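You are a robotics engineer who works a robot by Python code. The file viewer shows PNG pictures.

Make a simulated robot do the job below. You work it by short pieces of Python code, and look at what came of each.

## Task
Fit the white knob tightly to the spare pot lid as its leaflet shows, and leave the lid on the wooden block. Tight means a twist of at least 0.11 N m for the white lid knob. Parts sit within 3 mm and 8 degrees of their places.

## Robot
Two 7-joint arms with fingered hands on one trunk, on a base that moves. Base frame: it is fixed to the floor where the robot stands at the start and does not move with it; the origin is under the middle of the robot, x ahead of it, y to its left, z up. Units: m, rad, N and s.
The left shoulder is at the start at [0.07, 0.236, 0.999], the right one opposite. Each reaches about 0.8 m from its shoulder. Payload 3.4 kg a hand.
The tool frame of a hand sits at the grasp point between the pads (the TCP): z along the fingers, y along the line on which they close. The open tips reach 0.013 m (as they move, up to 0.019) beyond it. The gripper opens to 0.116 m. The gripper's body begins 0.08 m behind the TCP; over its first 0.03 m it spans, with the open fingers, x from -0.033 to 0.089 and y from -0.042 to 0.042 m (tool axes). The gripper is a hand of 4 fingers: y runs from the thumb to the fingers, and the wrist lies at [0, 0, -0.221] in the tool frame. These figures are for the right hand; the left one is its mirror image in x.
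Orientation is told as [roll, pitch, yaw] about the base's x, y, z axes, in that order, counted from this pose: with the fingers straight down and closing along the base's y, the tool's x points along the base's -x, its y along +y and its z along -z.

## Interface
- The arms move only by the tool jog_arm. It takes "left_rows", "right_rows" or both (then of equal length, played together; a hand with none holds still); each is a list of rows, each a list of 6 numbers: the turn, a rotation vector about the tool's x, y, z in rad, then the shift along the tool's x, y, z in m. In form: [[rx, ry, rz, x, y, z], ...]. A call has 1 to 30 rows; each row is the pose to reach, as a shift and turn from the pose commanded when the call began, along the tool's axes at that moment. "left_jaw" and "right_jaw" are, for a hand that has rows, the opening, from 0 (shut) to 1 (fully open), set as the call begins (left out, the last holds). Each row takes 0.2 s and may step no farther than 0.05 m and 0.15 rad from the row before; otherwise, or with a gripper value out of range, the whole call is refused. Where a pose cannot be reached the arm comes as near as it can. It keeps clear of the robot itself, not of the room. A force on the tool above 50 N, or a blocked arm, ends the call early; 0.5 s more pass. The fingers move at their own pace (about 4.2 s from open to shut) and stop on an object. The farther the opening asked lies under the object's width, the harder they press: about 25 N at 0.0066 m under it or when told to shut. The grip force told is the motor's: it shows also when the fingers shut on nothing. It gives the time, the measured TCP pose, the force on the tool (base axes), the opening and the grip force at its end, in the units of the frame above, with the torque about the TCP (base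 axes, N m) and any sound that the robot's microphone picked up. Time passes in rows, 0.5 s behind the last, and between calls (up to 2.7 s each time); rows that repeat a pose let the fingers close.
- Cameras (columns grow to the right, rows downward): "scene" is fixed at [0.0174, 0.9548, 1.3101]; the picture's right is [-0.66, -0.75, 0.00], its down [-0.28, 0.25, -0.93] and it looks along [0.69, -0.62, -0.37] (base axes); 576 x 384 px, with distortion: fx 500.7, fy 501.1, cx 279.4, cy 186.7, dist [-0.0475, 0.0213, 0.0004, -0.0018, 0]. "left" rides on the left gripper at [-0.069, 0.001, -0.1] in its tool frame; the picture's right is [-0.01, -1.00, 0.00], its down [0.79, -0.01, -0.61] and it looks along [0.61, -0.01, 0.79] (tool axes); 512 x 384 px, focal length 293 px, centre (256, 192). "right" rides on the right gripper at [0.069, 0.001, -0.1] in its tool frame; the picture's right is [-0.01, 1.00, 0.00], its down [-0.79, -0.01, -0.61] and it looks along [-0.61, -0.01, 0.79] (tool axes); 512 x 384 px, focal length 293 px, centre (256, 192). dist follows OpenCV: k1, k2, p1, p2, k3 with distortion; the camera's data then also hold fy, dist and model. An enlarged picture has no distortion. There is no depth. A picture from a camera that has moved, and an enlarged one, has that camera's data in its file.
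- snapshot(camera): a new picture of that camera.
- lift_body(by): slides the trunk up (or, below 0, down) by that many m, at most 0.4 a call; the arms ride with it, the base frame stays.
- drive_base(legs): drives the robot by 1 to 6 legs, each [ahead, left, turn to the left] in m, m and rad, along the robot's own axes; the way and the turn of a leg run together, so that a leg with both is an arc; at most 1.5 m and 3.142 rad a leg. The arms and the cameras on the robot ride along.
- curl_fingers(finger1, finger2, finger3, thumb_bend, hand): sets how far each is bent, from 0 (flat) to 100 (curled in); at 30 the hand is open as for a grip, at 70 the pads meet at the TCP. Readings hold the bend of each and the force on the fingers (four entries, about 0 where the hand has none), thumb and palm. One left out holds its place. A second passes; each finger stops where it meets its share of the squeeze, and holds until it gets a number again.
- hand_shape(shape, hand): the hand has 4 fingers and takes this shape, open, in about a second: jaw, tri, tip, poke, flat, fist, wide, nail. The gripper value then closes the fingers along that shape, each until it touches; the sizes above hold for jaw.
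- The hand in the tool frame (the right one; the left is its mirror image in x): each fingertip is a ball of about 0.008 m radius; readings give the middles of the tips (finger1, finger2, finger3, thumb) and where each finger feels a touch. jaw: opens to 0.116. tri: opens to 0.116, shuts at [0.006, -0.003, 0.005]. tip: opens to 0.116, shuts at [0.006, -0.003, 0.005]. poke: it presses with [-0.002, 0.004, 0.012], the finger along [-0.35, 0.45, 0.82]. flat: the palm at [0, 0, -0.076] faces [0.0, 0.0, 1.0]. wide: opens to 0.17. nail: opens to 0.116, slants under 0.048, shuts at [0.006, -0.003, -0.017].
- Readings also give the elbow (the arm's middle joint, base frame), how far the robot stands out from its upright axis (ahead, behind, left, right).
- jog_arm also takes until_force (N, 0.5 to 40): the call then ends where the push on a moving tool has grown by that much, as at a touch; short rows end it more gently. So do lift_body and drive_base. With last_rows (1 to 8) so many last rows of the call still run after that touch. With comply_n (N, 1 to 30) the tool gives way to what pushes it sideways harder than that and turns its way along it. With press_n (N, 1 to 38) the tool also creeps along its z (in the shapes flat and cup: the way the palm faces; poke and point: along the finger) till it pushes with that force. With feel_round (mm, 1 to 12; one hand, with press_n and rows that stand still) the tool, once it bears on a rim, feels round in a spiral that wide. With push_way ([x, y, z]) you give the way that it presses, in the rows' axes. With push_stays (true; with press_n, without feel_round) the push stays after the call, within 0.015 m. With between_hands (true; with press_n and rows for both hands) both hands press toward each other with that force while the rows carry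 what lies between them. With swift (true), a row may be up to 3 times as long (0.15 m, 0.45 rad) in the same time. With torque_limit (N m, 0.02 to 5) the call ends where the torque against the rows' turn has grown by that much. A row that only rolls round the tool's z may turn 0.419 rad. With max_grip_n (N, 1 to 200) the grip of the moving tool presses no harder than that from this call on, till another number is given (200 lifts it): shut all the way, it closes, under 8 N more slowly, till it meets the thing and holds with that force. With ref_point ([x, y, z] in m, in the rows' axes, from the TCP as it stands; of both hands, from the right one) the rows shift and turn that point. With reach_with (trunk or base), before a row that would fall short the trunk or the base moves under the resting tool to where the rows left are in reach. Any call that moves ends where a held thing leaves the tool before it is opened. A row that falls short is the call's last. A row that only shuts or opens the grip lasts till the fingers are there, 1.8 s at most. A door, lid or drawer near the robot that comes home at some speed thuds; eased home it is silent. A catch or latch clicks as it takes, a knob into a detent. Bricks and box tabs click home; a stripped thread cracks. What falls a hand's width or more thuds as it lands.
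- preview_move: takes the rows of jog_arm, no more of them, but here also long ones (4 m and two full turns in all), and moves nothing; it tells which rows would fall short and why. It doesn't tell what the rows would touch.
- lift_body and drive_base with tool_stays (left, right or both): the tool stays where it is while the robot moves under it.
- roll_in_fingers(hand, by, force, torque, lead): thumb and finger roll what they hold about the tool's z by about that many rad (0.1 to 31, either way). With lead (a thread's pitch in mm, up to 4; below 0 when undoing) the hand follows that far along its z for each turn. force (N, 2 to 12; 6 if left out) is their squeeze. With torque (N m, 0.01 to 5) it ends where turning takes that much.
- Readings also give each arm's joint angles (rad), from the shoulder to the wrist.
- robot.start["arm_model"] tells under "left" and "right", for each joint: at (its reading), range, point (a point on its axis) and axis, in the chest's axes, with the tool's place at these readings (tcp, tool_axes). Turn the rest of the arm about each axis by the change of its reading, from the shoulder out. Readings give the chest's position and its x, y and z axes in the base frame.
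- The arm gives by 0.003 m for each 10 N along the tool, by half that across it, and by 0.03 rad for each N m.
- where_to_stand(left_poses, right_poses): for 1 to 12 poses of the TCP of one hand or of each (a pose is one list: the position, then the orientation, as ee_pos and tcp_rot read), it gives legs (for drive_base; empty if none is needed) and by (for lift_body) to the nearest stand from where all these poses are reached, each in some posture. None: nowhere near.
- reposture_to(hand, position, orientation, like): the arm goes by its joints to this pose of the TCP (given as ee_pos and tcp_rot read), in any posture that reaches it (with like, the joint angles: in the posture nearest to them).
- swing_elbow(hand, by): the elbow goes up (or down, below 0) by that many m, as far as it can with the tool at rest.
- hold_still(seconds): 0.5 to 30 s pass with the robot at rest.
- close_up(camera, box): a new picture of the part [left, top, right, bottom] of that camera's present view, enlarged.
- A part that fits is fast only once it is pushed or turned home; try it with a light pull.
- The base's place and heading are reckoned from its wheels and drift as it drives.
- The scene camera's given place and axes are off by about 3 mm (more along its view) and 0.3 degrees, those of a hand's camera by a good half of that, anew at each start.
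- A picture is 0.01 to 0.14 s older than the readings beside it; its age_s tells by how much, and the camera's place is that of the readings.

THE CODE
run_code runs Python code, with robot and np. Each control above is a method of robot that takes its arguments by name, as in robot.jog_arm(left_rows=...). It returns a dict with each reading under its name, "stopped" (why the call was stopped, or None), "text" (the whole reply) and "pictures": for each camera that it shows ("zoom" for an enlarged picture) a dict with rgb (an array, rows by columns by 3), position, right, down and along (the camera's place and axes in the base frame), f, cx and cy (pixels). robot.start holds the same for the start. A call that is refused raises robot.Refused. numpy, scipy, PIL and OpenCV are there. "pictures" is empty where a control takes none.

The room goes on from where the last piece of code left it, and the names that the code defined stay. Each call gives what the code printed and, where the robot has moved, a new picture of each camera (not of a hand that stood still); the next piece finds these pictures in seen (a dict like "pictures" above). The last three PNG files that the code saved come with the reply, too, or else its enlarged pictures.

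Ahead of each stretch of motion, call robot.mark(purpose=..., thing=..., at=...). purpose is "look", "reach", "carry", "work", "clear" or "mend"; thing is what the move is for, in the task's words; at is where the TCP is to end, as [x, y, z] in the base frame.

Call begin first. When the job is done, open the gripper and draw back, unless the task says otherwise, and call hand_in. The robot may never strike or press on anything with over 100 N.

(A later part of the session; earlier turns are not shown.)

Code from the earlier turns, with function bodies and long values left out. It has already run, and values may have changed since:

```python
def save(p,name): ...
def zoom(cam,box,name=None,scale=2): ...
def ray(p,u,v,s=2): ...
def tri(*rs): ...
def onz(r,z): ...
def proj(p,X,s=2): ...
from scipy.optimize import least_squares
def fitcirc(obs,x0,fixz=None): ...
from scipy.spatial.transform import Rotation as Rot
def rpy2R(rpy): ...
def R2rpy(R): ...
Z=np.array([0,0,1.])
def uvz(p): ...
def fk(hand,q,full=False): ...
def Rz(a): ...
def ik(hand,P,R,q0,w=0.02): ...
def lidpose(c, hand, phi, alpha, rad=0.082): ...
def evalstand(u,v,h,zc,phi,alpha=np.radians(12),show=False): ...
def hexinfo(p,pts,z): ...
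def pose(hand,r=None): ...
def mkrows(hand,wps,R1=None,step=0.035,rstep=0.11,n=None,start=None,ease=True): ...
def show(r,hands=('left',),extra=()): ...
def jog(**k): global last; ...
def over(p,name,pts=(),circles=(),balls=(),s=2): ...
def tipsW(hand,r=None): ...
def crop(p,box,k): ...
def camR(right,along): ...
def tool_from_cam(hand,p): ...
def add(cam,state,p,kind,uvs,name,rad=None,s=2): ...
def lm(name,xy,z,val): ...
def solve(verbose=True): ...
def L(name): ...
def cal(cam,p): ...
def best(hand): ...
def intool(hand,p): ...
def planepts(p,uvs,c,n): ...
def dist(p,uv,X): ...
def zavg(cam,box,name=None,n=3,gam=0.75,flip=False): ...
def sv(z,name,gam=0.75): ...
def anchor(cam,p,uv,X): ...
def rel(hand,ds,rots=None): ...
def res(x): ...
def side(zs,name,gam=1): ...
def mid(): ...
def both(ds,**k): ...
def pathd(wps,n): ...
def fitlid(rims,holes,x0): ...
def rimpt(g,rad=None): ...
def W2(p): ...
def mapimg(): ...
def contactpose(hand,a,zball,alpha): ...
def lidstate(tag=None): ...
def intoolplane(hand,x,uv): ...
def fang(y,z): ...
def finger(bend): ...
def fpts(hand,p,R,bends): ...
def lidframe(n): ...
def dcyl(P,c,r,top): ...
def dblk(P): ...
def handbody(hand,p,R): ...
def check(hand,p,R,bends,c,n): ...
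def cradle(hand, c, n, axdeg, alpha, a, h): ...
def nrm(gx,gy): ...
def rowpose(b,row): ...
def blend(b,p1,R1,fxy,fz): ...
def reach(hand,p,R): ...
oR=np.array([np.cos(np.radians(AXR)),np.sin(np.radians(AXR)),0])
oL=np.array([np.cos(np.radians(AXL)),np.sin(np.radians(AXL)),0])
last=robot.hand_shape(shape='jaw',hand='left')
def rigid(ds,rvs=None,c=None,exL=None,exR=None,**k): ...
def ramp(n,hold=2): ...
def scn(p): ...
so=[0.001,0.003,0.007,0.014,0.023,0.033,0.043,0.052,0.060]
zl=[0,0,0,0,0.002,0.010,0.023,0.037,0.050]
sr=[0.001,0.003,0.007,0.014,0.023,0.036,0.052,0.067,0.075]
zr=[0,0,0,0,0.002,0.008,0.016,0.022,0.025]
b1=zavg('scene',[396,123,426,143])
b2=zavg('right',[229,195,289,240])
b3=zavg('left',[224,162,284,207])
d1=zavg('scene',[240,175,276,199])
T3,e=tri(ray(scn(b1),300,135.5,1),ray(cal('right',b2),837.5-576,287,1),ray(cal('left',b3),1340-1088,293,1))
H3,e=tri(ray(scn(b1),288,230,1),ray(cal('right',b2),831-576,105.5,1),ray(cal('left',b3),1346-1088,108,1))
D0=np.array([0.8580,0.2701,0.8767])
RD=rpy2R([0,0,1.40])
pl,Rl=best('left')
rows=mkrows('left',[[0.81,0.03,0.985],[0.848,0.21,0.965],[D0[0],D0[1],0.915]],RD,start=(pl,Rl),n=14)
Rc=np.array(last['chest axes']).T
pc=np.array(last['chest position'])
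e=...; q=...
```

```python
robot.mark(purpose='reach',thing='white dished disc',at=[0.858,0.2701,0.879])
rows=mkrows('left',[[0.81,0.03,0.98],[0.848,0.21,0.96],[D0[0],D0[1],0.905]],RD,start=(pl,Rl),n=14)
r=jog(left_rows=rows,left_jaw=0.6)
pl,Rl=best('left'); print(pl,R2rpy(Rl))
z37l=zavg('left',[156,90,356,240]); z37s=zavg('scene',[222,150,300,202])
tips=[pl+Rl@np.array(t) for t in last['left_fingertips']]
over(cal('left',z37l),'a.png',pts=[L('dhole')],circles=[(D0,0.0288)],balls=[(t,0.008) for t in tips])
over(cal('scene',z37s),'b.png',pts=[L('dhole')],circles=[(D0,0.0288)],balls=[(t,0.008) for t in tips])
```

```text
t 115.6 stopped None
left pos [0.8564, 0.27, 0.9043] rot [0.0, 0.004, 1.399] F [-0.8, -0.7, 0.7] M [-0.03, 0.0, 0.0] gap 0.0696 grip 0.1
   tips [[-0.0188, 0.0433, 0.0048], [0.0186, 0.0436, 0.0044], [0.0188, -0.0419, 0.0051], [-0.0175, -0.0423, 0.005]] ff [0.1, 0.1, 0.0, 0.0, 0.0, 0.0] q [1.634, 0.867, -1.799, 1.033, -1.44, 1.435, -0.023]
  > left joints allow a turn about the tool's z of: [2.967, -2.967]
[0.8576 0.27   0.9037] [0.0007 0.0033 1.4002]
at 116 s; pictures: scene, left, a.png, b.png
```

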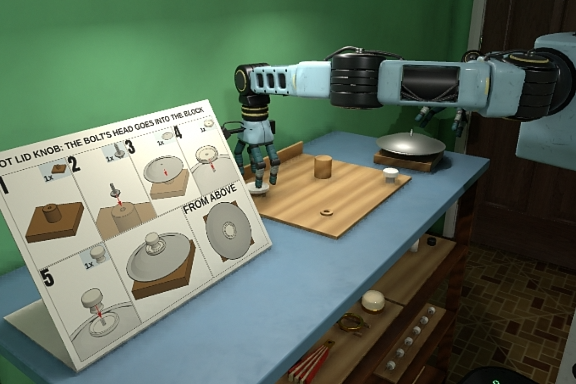

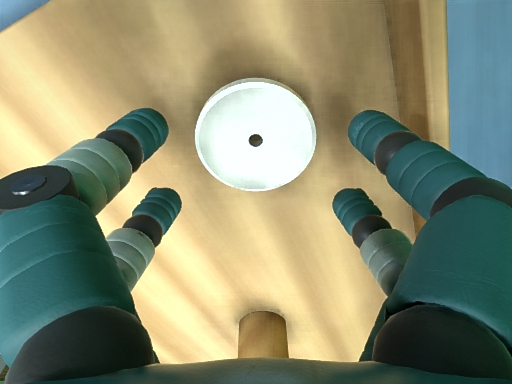

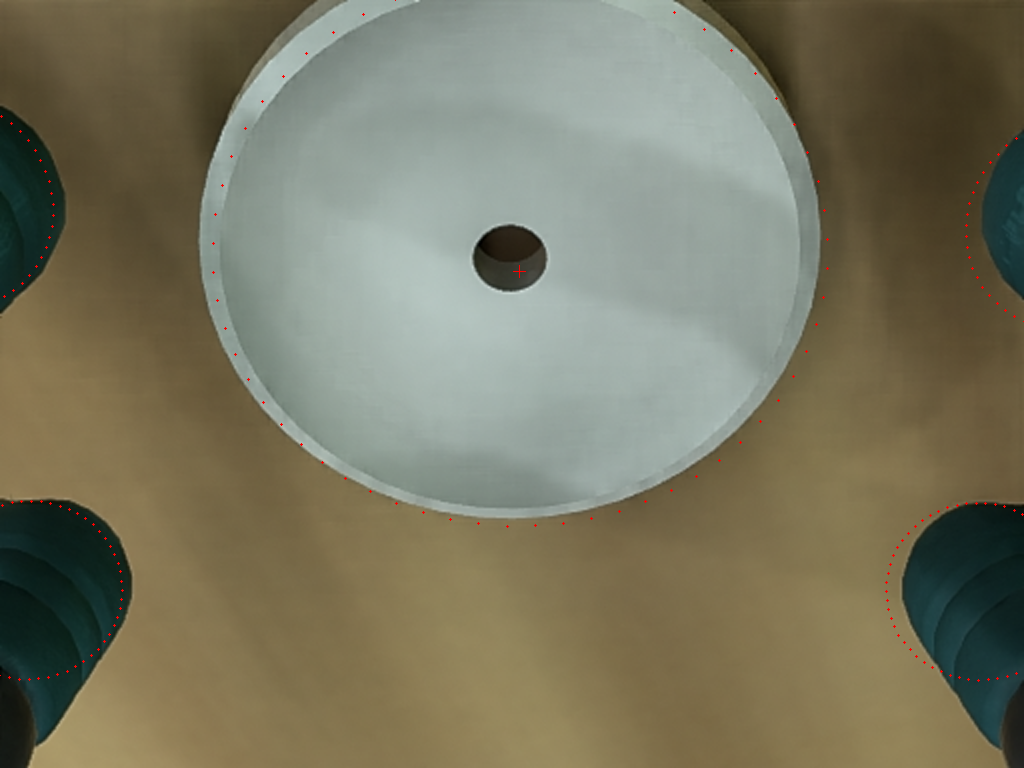

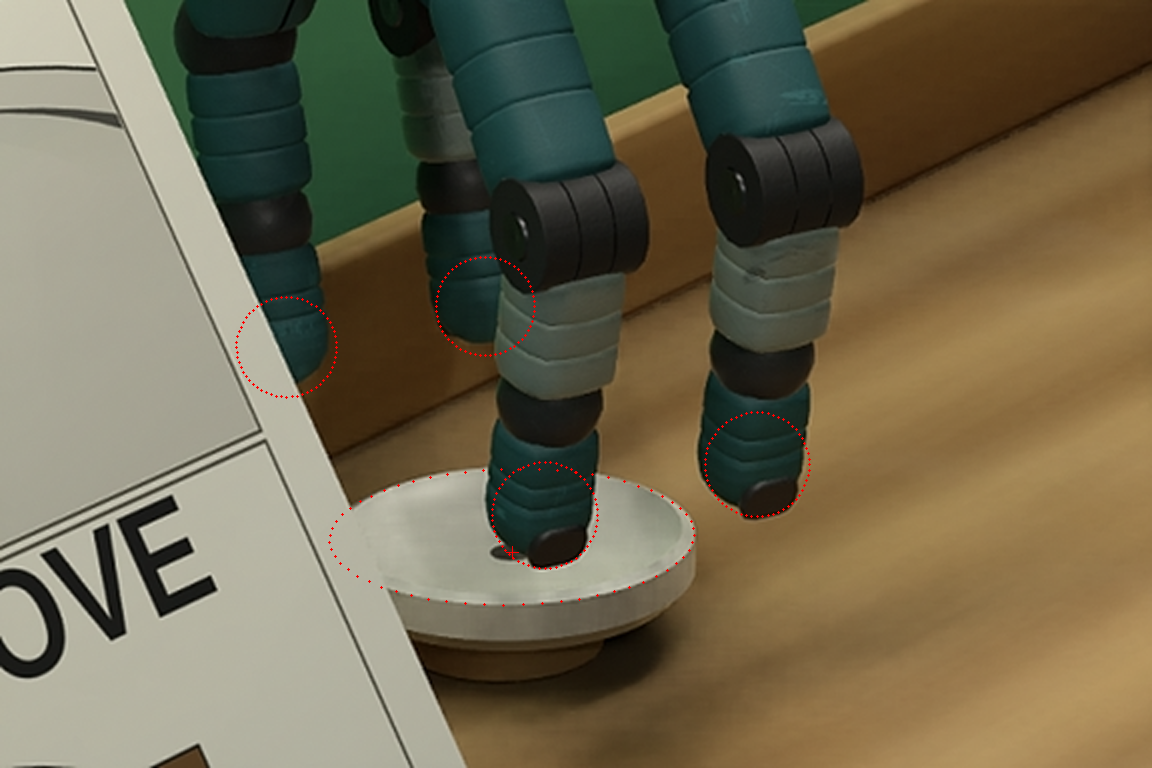

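```python
qt=intool('left',z37l)
for h in(0.0298,0.0308,0.0318): print(h,onz(ray(qt,510,258),h))
rim=[(200,240),(820,240),(510,518),(230,355),(791,355),(320,462),(700,463),(225,128),(797,130)]
for h in(0.027,0.028,0.029): print(fitcirc([(qt,rim)],[0,0,h,0.0288],h))
# finger symmetric axis in the picture
for uv in((66,203),(982,213),(131,582),(903,590)): print(onz(ray(qt,*uv),0.005))
```

```text
0.0298 [-0.0014  0.0011  0.0298]
0.0308 [-0.0009  0.0011  0.0308]
0.0318 [-0.0003  0.001   0.0318]
(array([-0.0012,  0.001 ,  0.027 ,  0.029 ]), array([ 0.01, -0.06, -0.14, -0.19, -0.17,  0.19,  0.23,  0.05,  0.08,
        0.  ]))
(array([-0.0006,  0.001 ,  0.028 ,  0.0292]), array([ 0.01, -0.06, -0.14, -0.19, -0.17,  0.19,  0.23,  0.05,  0.08,
        0.  ]))
(array([-0.0001,  0.001 ,  0.029 ,  0.0294]), array([ 0.01, -0.06, -0.14, -0.19, -0.17,  0.19,  0.23,  0.05,  0.08,
        0.  ]))
[-0.0187  0.0346  0.005 ]
[-0.0182 -0.0346  0.005 ]
[0.0184 0.0352 0.005 ]
[ 0.019  -0.0347  0.005 ]
at 116 s; pictures: none, as the robot has not moved
```

```python
d=np.array([-0.0008,0.0008,0.0255])
rows=[[0,0,0,*map(float,d*[min(1,2*t),min(1,2*t),t])] for t in ramp(5,0)]
r=jog(left_rows=rows,left_jaw=0.5)
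z38l=zavg('left',[156,90,356,240],'a.png'); z38s=zavg('scene',[222,150,300,202],'b.png')
print(best('left')[0])
```

```text
t 117.1 stopped None
left pos [0.8575, 0.2699, 0.8782] rot [-0.001, 0.004, 1.399] F [0.4, 0.7, 0.3] M [0.04, 0.03, -0.01] gap 0.0573 grip 0.1
   tips [[-0.0189, 0.0375, 0.0051], [0.0186, 0.0358, 0.0052], [0.0199, -0.0371, 0.0053], [-0.0179, -0.0371, 0.005]] ff [0.1, 0.1, 0.0, 0.1, 0.1, 0.0] q [1.581, 0.855, -1.803, 1.014, -1.443, 1.381, -0.03]
  > left joints allow a turn about the tool's z of: [2.967, -2.967]
[0.8576 0.2702 0.8777]
at 117 s; pictures: scene, left, a.png, b.png
```

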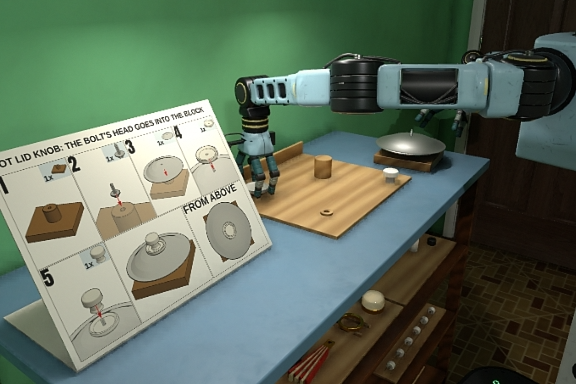

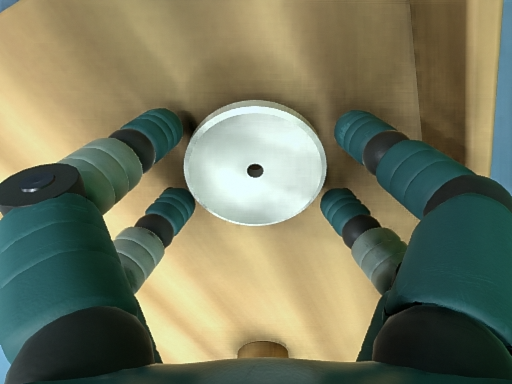

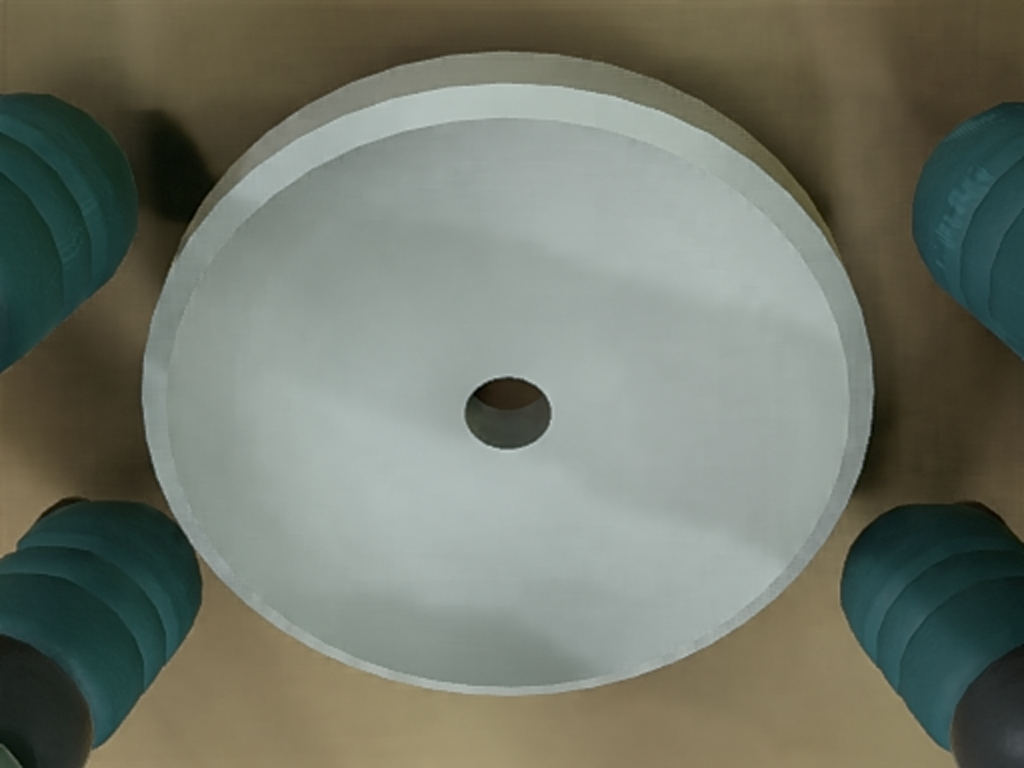

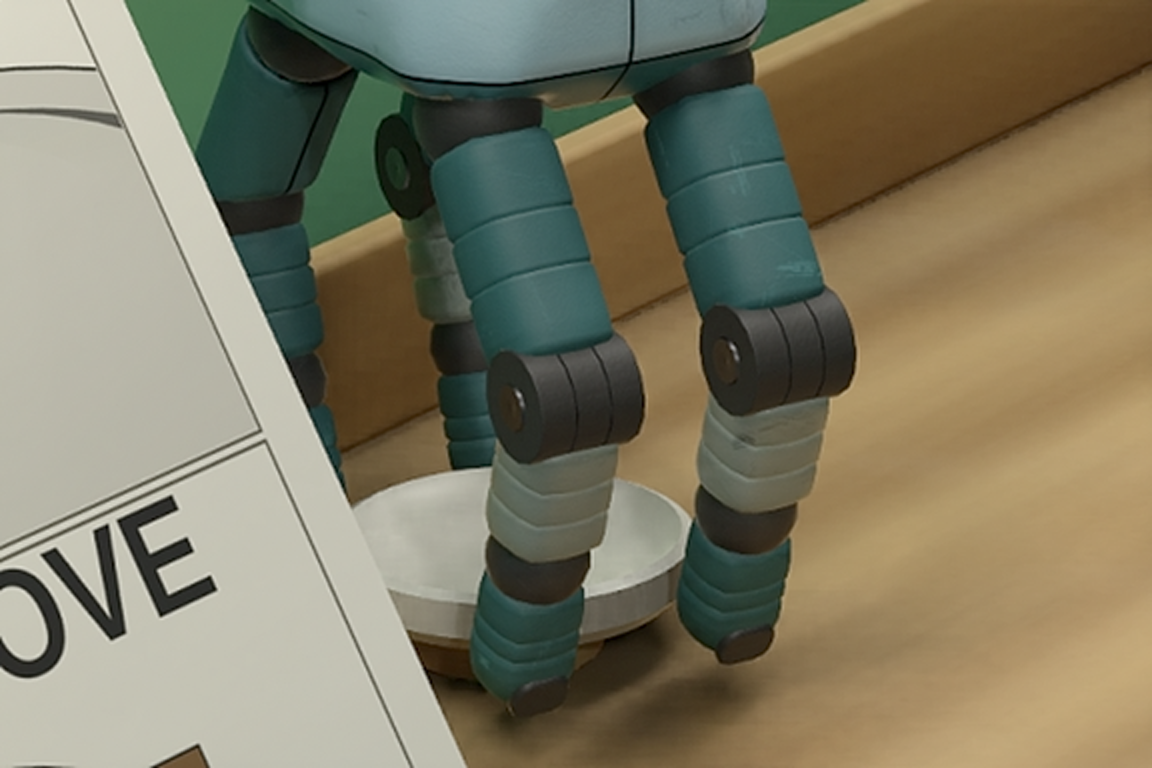

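```python
qt=intool('left',z38l)
rim38=[(142,388),(874,388),(510,83),(510,695),(180,255),(836,255)]
for h in(0.001,0.002,0.003): print(fitcirc([(qt,rim38)],[0,0,h,0.0288],h))
r=jog(left_rows=[[0,0,0,0,0.0008,0]]*3,left_jaw=0.0,max_grip_n=12)
z39l=zavg('left',[156,90,356,240],'a.png'); z39s=zavg('scene',[222,150,300,202],'b.png')
```

```text
(array([-0.0006,  0.0012,  0.001 ,  0.0291]), array([ 0.07,  0.06, -0.04, -0.05, -0.03, -0.02,  0.  ]))
(array([0.0001, 0.0012, 0.002 , 0.0294]), array([ 0.07,  0.06, -0.04, -0.05, -0.03, -0.02,  0.  ]))
(array([0.0007, 0.0012, 0.003 , 0.0297]), array([ 0.07,  0.06, -0.04, -0.05, -0.03, -0.02,  0.  ]))
t 118.6 stopped None
left pos [0.8574, 0.27, 0.8782] rot [-0.001, 0.004, 1.399] F [0.2, -0.5, 0.0] M [0.0, 0.01, 0.0] gap 0.0414 grip 12.0
   tips [[-0.0184, 0.0294, 0.0047], [0.0191, 0.0281, 0.0045], [0.0192, -0.0284, 0.0042], [-0.019, -0.0287, 0.0037]] ff [11.0, 10.7, 10.8, 0.1, 10.3, 0.1] q [1.581, 0.855, -1.803, 1.014, -1.443, 1.381, -0.03]
  > left_mean force: [0.11, -0.23, 0.4]
  > left_touch: [[-0.016, 0.0234, 0.0032], [0.0151, 0.0246, 0.0036], [0.0162, -0.0226, 0.0042], [-0.0159, -0.0238, 0.0041]]
  > right_mean force: [0.13, -0.43, -0.34]
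  > left joints allow a turn about the tool's z of: [2.967, -2.967]
at 119 s; pictures: scene, left, a.png, b.png
```

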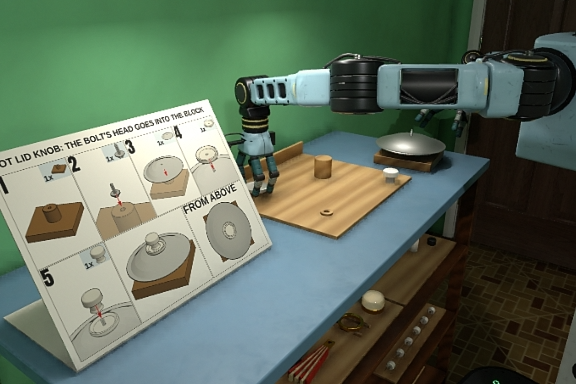

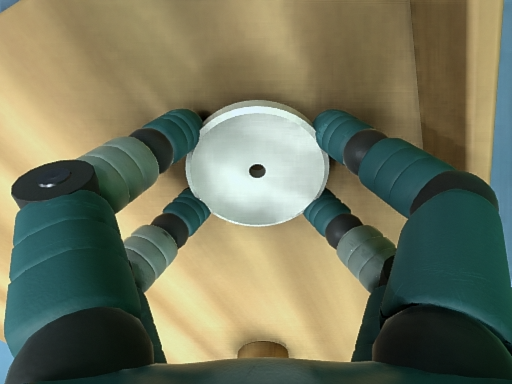

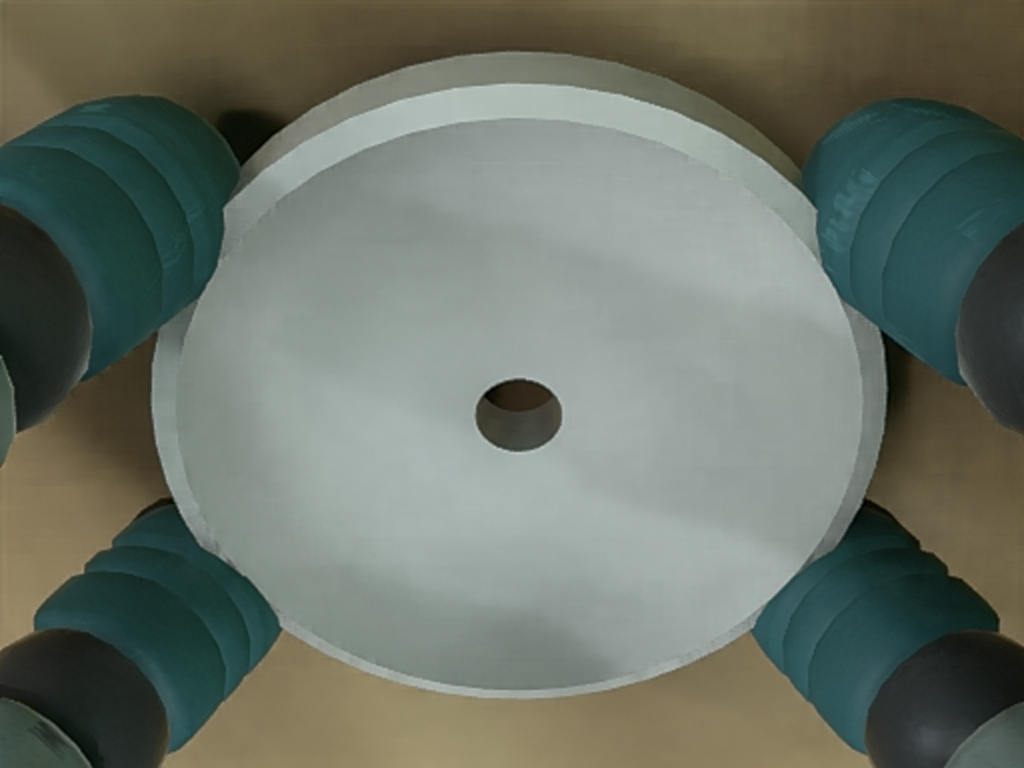

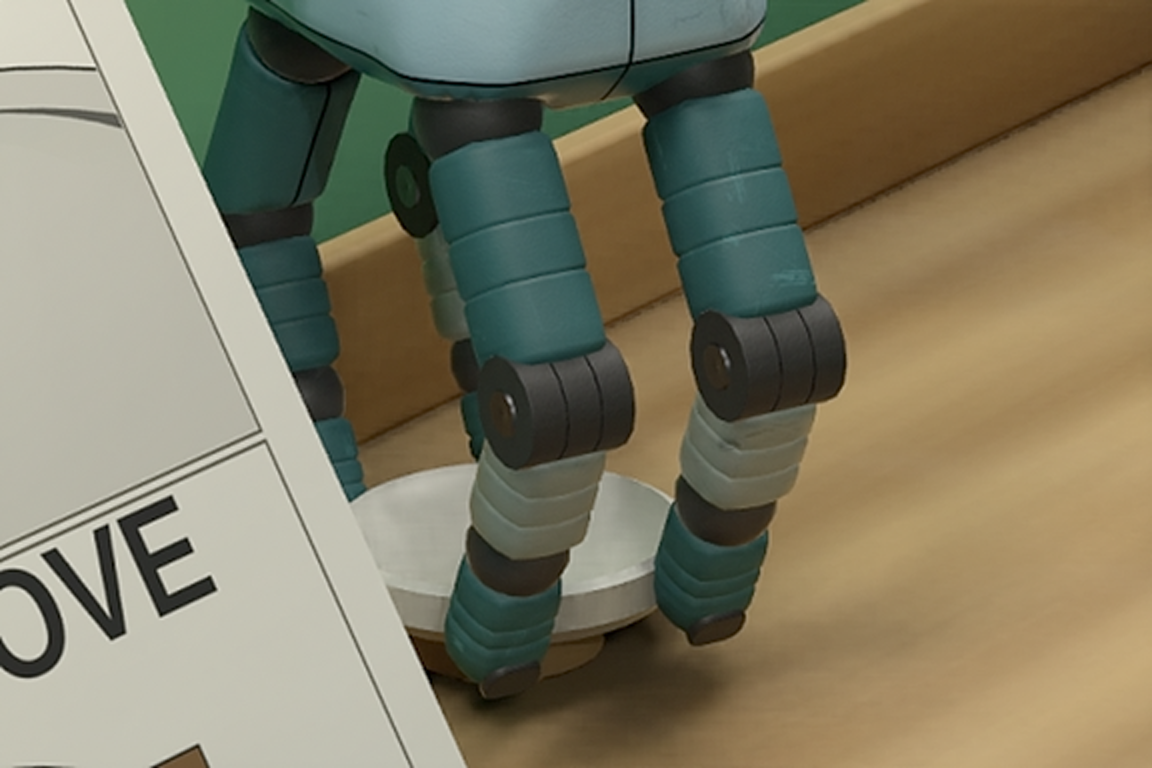

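```python
T3=np.array([0.7720,-0.2194,0.9418])
robot.mark(purpose='carry',thing='white dished disc',at=[0.772,-0.2194,0.934])
pl,Rl=best('left')
rows=mkrows('left',[pl+[-0.001,-0.003,0.03],[0.848,0.21,0.955],[0.815,0.02,0.985],[0.778,-0.185,0.983],[T3[0],T3[1],0.960]],RD,start=(pl,Rl),n=20)
r=jog(left_rows=rows)
pl,Rl=best('left'); print(pl,R2rpy(Rl))
z40l=zavg('left',[156,90,356,240],'a.png'); z40s=zavg('scene',[390,116,432,144],'b.png'); z40r=zavg('right',[199,185,319,275],'c.png')
```

```text
t 123.2 stopped None
left pos [0.7705, -0.2214, 0.9607] rot [0.0, 0.002, 1.399] F [-0.4, -0.3, -0.6] M [0.0, -0.01, 0.0] gap 0.0414 grip 12.0
   tips [[-0.0184, 0.0294, 0.0047], [0.0191, 0.0281, 0.0045], [0.0192, -0.0284, 0.0042], [-0.019, -0.0287, 0.0037]] ff [11.1, 10.8, 10.6, 0.0, 10.3, 0.1] q [1.735, -0.072, -1.716, 1.122, -1.356, 1.499, 0.998]
  > left_touch: [[-0.0154, 0.0237, 0.0037], [0.015, 0.0233, 0.0042], [0.016, -0.0231, 0.0038], [-0.0158, -0.0245, 0.0042]]
  > left joints allow a turn about the tool's z of: [4.014, -2.094]
[ 0.7704 -0.2213  0.9606] [0.     0.0012 1.3989]
at 123 s; pictures: scene, left, a.png, b.png, c.png
```

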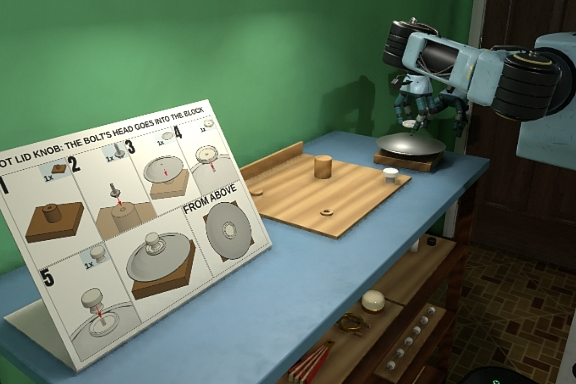

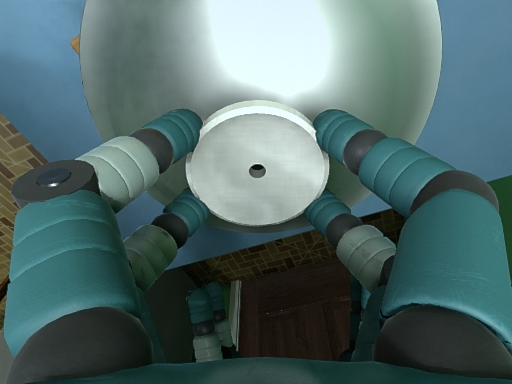

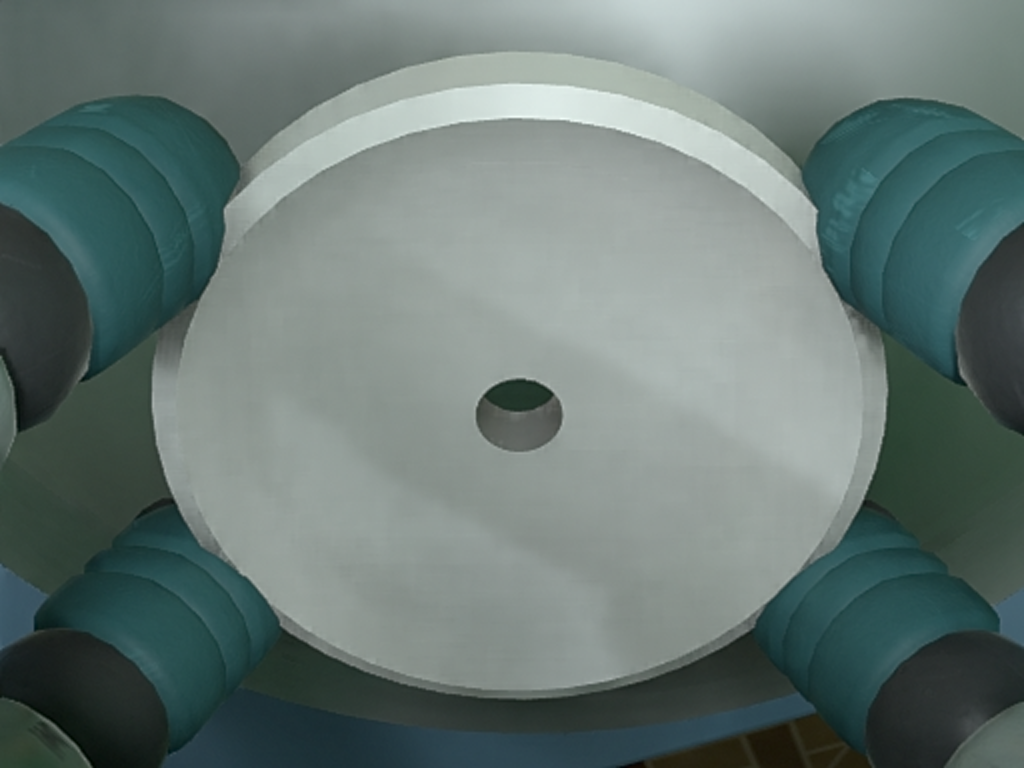

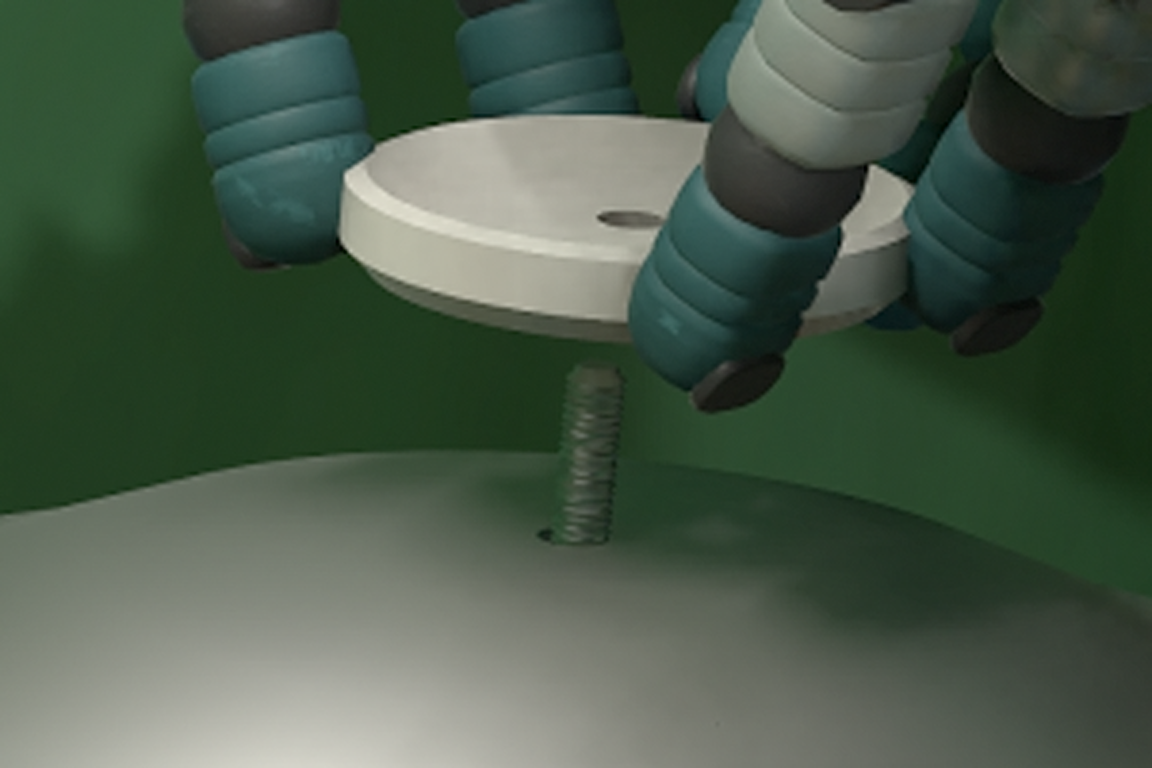

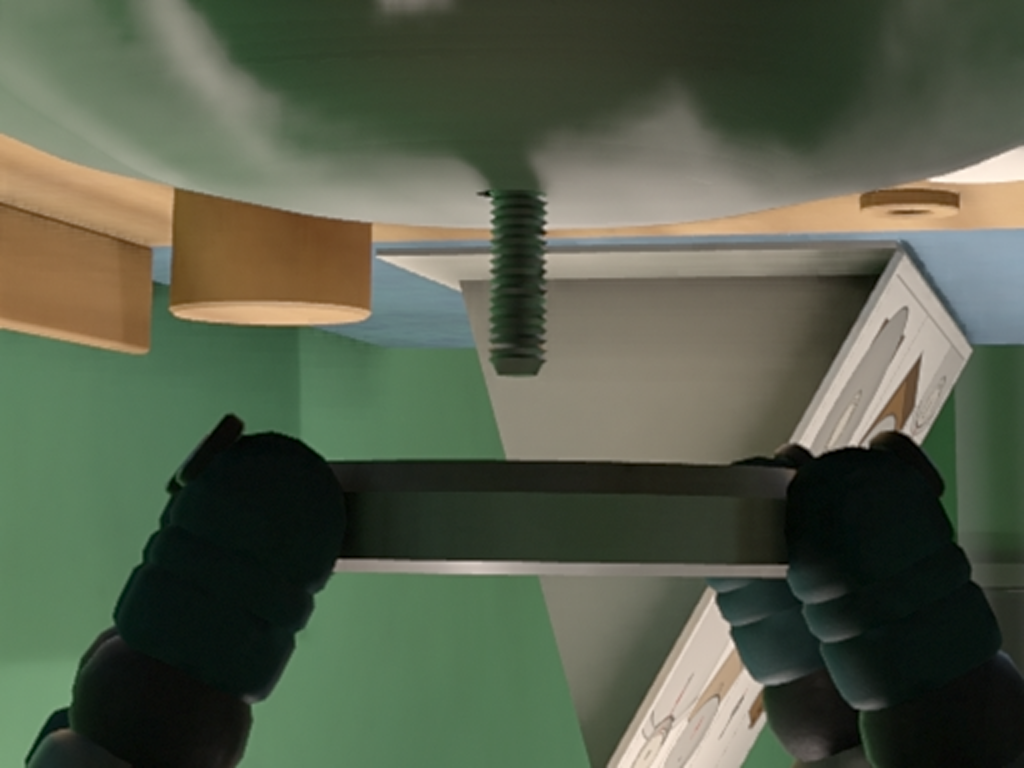

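```python
def solve_tool(zs,uvs,hs,zr,ur,Rl,p0,yb,tips=(596,370),tipr=(517,375)):
    qs=anchor('scene',zs,tips,T3); qr=anchor('right',zr,tipr,T3)
    def res(p):
        e=list(dist(qs,uvs,p+Rl@np.array(hs)))
        B=[p+Rl@np.array([0.019,s*yb,0.004]) for s in(-1,1)]
        g=[]
        for b,(u,v) in zip(B,ur):
            o,d=ray(qr,u,v); nn=np.cross(d,Z); nn/=np.linalg.norm(nn); g.append((b-o)@nn)
        res.g=g
        return np.array(e+[(g[0]+g[1])/2])*1000
    s=least_squares(res,p0,x_scale=.001); print('tool',s.x,'off mm',(s.x-T3)*1000,res.g); return s.x
print(onz(ray(intool('left',z40l),519,414.5),0.0045))
pt=solve_tool(z40s,(633,219),[0,0.0002,0.0045],z40r,[(348,515),(786,520)],Rl,pl,0.0288)
# cross-check: lid rim in the left camera
zf=robot.snapshot(camera='left')['pictures']['left']; sv(zf,'a.png',0.8)
```

```text
[-0.0002  0.0003  0.0045]
tool [ 0.7698 -0.2196  0.9626] off mm [-2.241  -0.1806 20.8453] [np.float64(0.008089155880376377), np.float64(-0.008089155880376281)]
at 123 s; pictures: a.png
```

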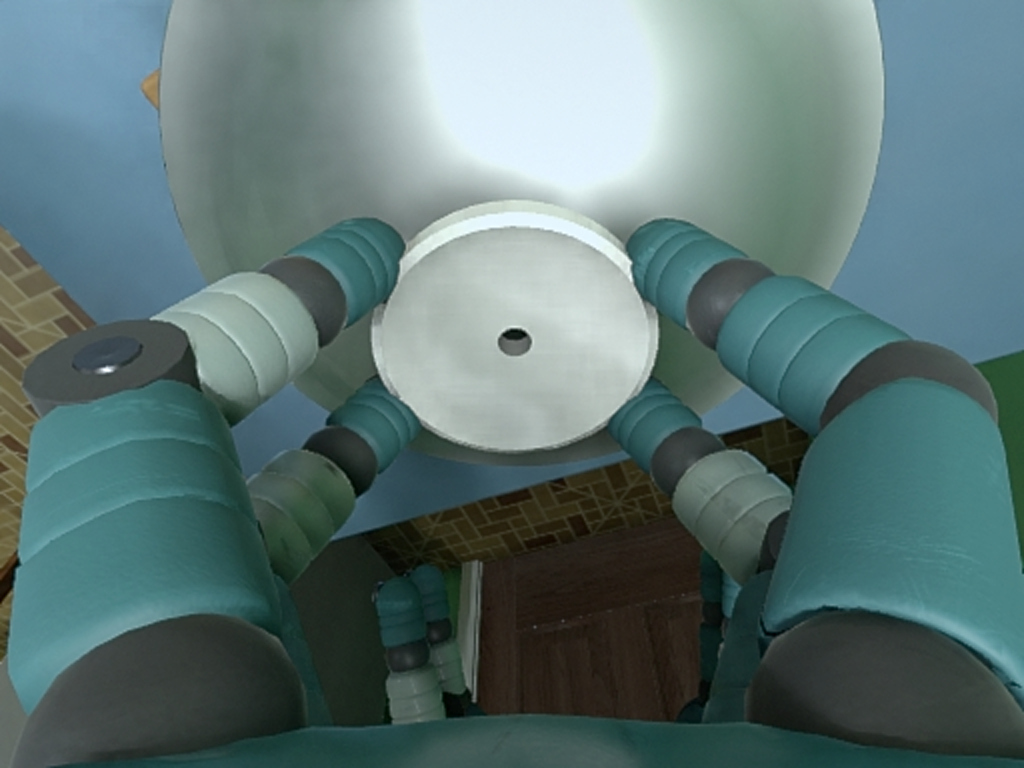

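```python
qt=intool('left',zf)
lr=[(160,100),(884,90),(176,0),(873,0),(185,235),(850,250),(520,464),(300,385),(720,403)]
for h in(0.060,0.062,0.064):
    x,e=fitcirc([(qt,lr)],[0,0,h,0.0965],h); print(x,e,Rl@np.array([x[0],x[1],0]))
```

```text
[-0.0039 -0.002   0.06    0.0958] [ 0.37 -0.2  -0.35 -0.25  0.73  0.24 -0.05 -0.86  0.36  0.  ] [ 0.0026  0.0035 -0.    ]
[-0.003 -0.002  0.062  0.097] [ 0.38 -0.2  -0.36 -0.25  0.74  0.25 -0.05 -0.87  0.36  0.  ] [ 0.0025  0.0027 -0.    ]
[-0.0022 -0.002   0.064   0.0982] [ 0.38 -0.2  -0.36 -0.25  0.75  0.25 -0.05 -0.88  0.36  0.  ] [ 0.0024  0.0018 -0.    ]
at 123 s; pictures: none, as the robot has not moved
```

```python
d=np.array([0.0021,0.0009,-0.007])
r=jog(left_rows=rel('left',[d*t for t in ramp(4,1)]))
pl,Rl=best('left'); print(pl,R2rpy(Rl))
z41l=zavg('left',[227,148,287,193],'a.png'); z41s=zavg('scene',[390,116,432,144],'b.png'); z41r=zavg('right',[199,185,319,275],'c.png',gam=0.55)
```

```text
t 124.8 stopped None
left pos [0.7736, -0.2197, 0.9525] rot [0.0, 0.002, 1.399] F [0.3, -0.3, 0.3] M [-0.06, -0.03, -0.01] gap 0.0414 grip 12.1
   tips [[-0.0184, 0.0294, 0.0047], [0.0191, 0.0281, 0.0045], [0.0192, -0.0284, 0.0042], [-0.019, -0.0287, 0.0037]] ff [11.8, 10.6, 11.4, 0.0, 10.3, 0.0] q [1.723, -0.07, -1.723, 1.117, -1.365, 1.487, 0.991]
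  > left_touch: [[-0.0167, 0.0236, 0.0036], [0.014, 0.0244, 0.0034], [0.0167, -0.0224, 0.0038], [-0.016, -0.0241, 0.0041]]
  > left joints allow a turn about the tool's z of: [3.84, -2.094]
[ 0.7734 -0.2197  0.9536] [-0.0004  0.0028  1.3993]
at 125 s; pictures: scene, left, a.png, b.png, c.png
```

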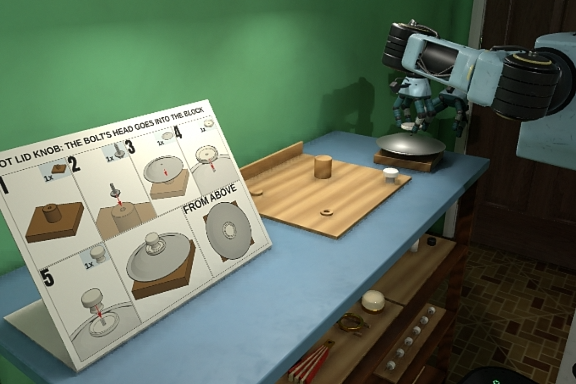

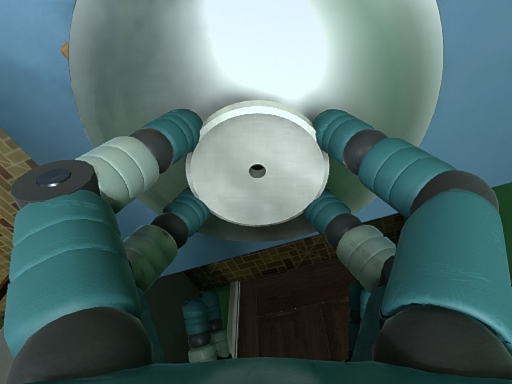

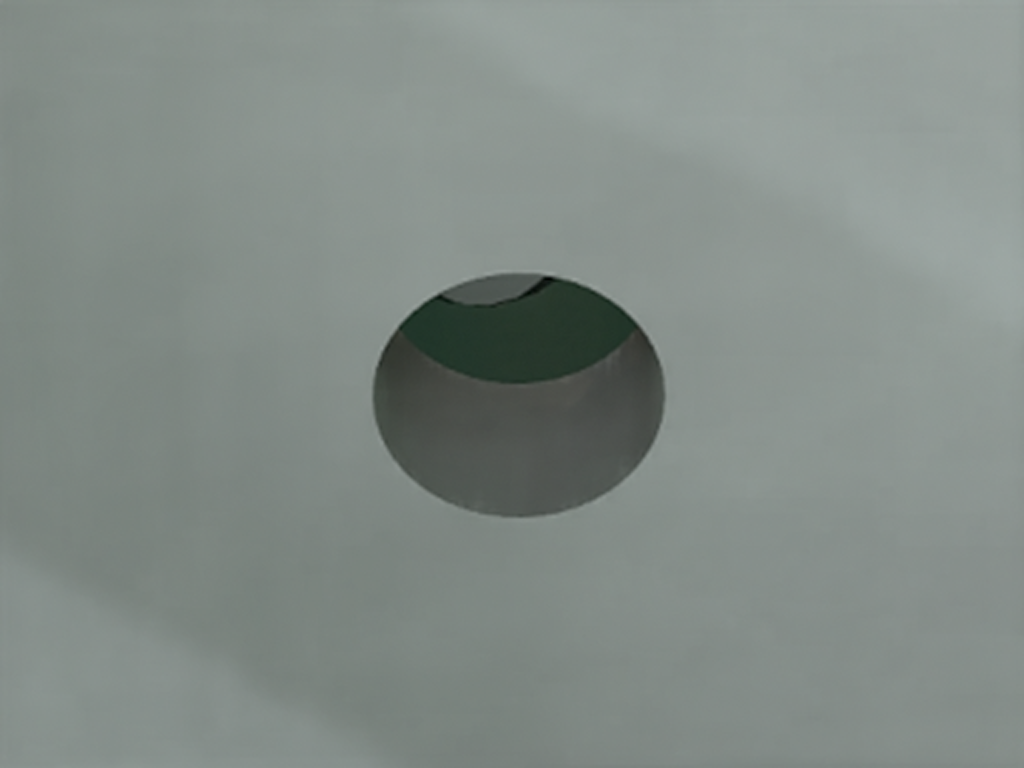

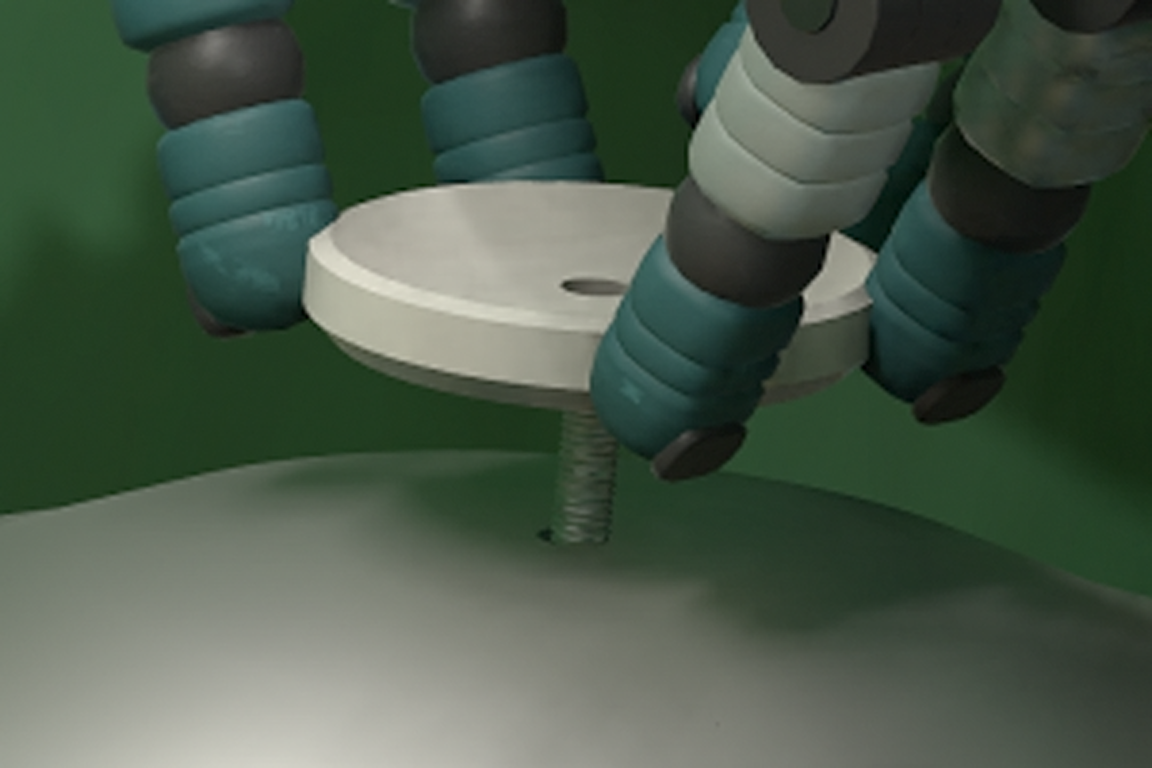

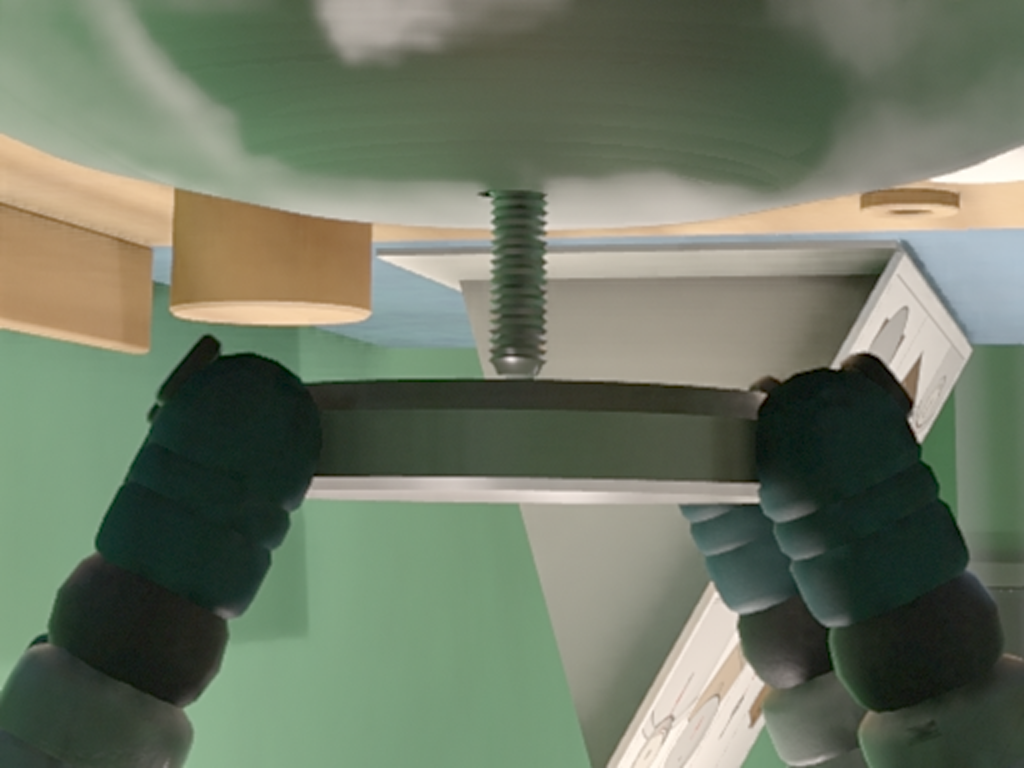

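```python
qt=intool('left',z41l)
print('hole top',onz(ray(qt,519,394),0.0045),'r',onz(ray(qt,373,395),0.0045),onz(ray(qt,519,517),0.0045))
for h in(0.009,0.010,0.011): print('hole bottom far edge',onz(ray(qt,519,383),h))
for h in(0.011,0.012,0.013): print('tip far edge',onz(ray(qt,478,304),h))
pt=solve_tool(z41s,(597,287),[0,0.0002,0.0045],z41r,[(323,435),(756,440)],Rl,pl,0.0288)
```

```text
hole top [-0.0001  0.0003  0.0045] r [-0.0001  0.0039  0.0045] [0.0036 0.0002 0.0045]
hole bottom far edge [0.0025 0.0002 0.009 ]
hole bottom far edge [0.0032 0.0002 0.01  ]
hole bottom far edge [0.0038 0.0002 0.011 ]
tip far edge [0.0014 0.0013 0.011 ]
tip far edge [0.002  0.0013 0.012 ]
tip far edge [0.0026 0.0013 0.013 ]
tool [ 0.7724 -0.2183  0.9552] off mm [ 0.3767  1.0509 13.4098] [np.float64(0.008129348937879905), np.float64(-0.008129348937879878)]
at 125 s; pictures: none, as the robot has not moved
```

```python
zz=[0.0003,0.001,0.002,0.0035,0.005,0.008,0.012,0.016,0.0185,0.020,0.021]
rows=[[0,0,0,0.0007,0.0009,z] for z in zz]
r=jog(left_rows=rows,until_force=2.5)
pl,Rl=best('left'); print(pl,R2rpy(Rl))
z42l=zavg('left',[197,135,317,225],'a.png'); z42s=zavg('scene',[390,120,432,148],'b.png'); z42r=zavg('right',[199,175,319,265],'c.png',gam=0.55)
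```

```text
t 127.5 stopped stopped in row 11 (left hand): the force on the tool changed by as much as was asked; the commanded pose now lies on the row's line, as far along as the tool got
left pos [0.772, -0.2216, 0.9357] rot [0.0, 0.002, 1.399] F [0.3, 0.4, -0.1] M [0.01, 0.02, 0.0] gap 0.0414 grip 11.8
   tips [[-0.0184, 0.0294, 0.0047], [0.0191, 0.0281, 0.0045], [0.0192, -0.0284, 0.0042], [-0.019, -0.0287, 0.0037]] ff [12.0, 10.7, 11.4, 0.0, 10.8, 0.0] q [1.693, -0.07, -1.744, 1.127, -1.384, 1.457, 1.0]
  > left_touch: [[-0.0147, 0.0239, 0.0038], [0.0154, 0.0242, 0.0041], [0.0159, -0.0235, 0.0039], [-0.0168, -0.0244, 0.0039]]
  > left joints allow a turn about the tool's z of: [3.84, -2.094]
  > stopped in row 11 (left hand): the force on the tool changed by as much as was asked; the commanded pose now lies on the row's line, as far along as the tool got
[ 0.7719 -0.2207  0.9357] [-0.0002  0.0022  1.3996]
at 128 s; pictures: scene, left, a.png, b.png, c.png
```

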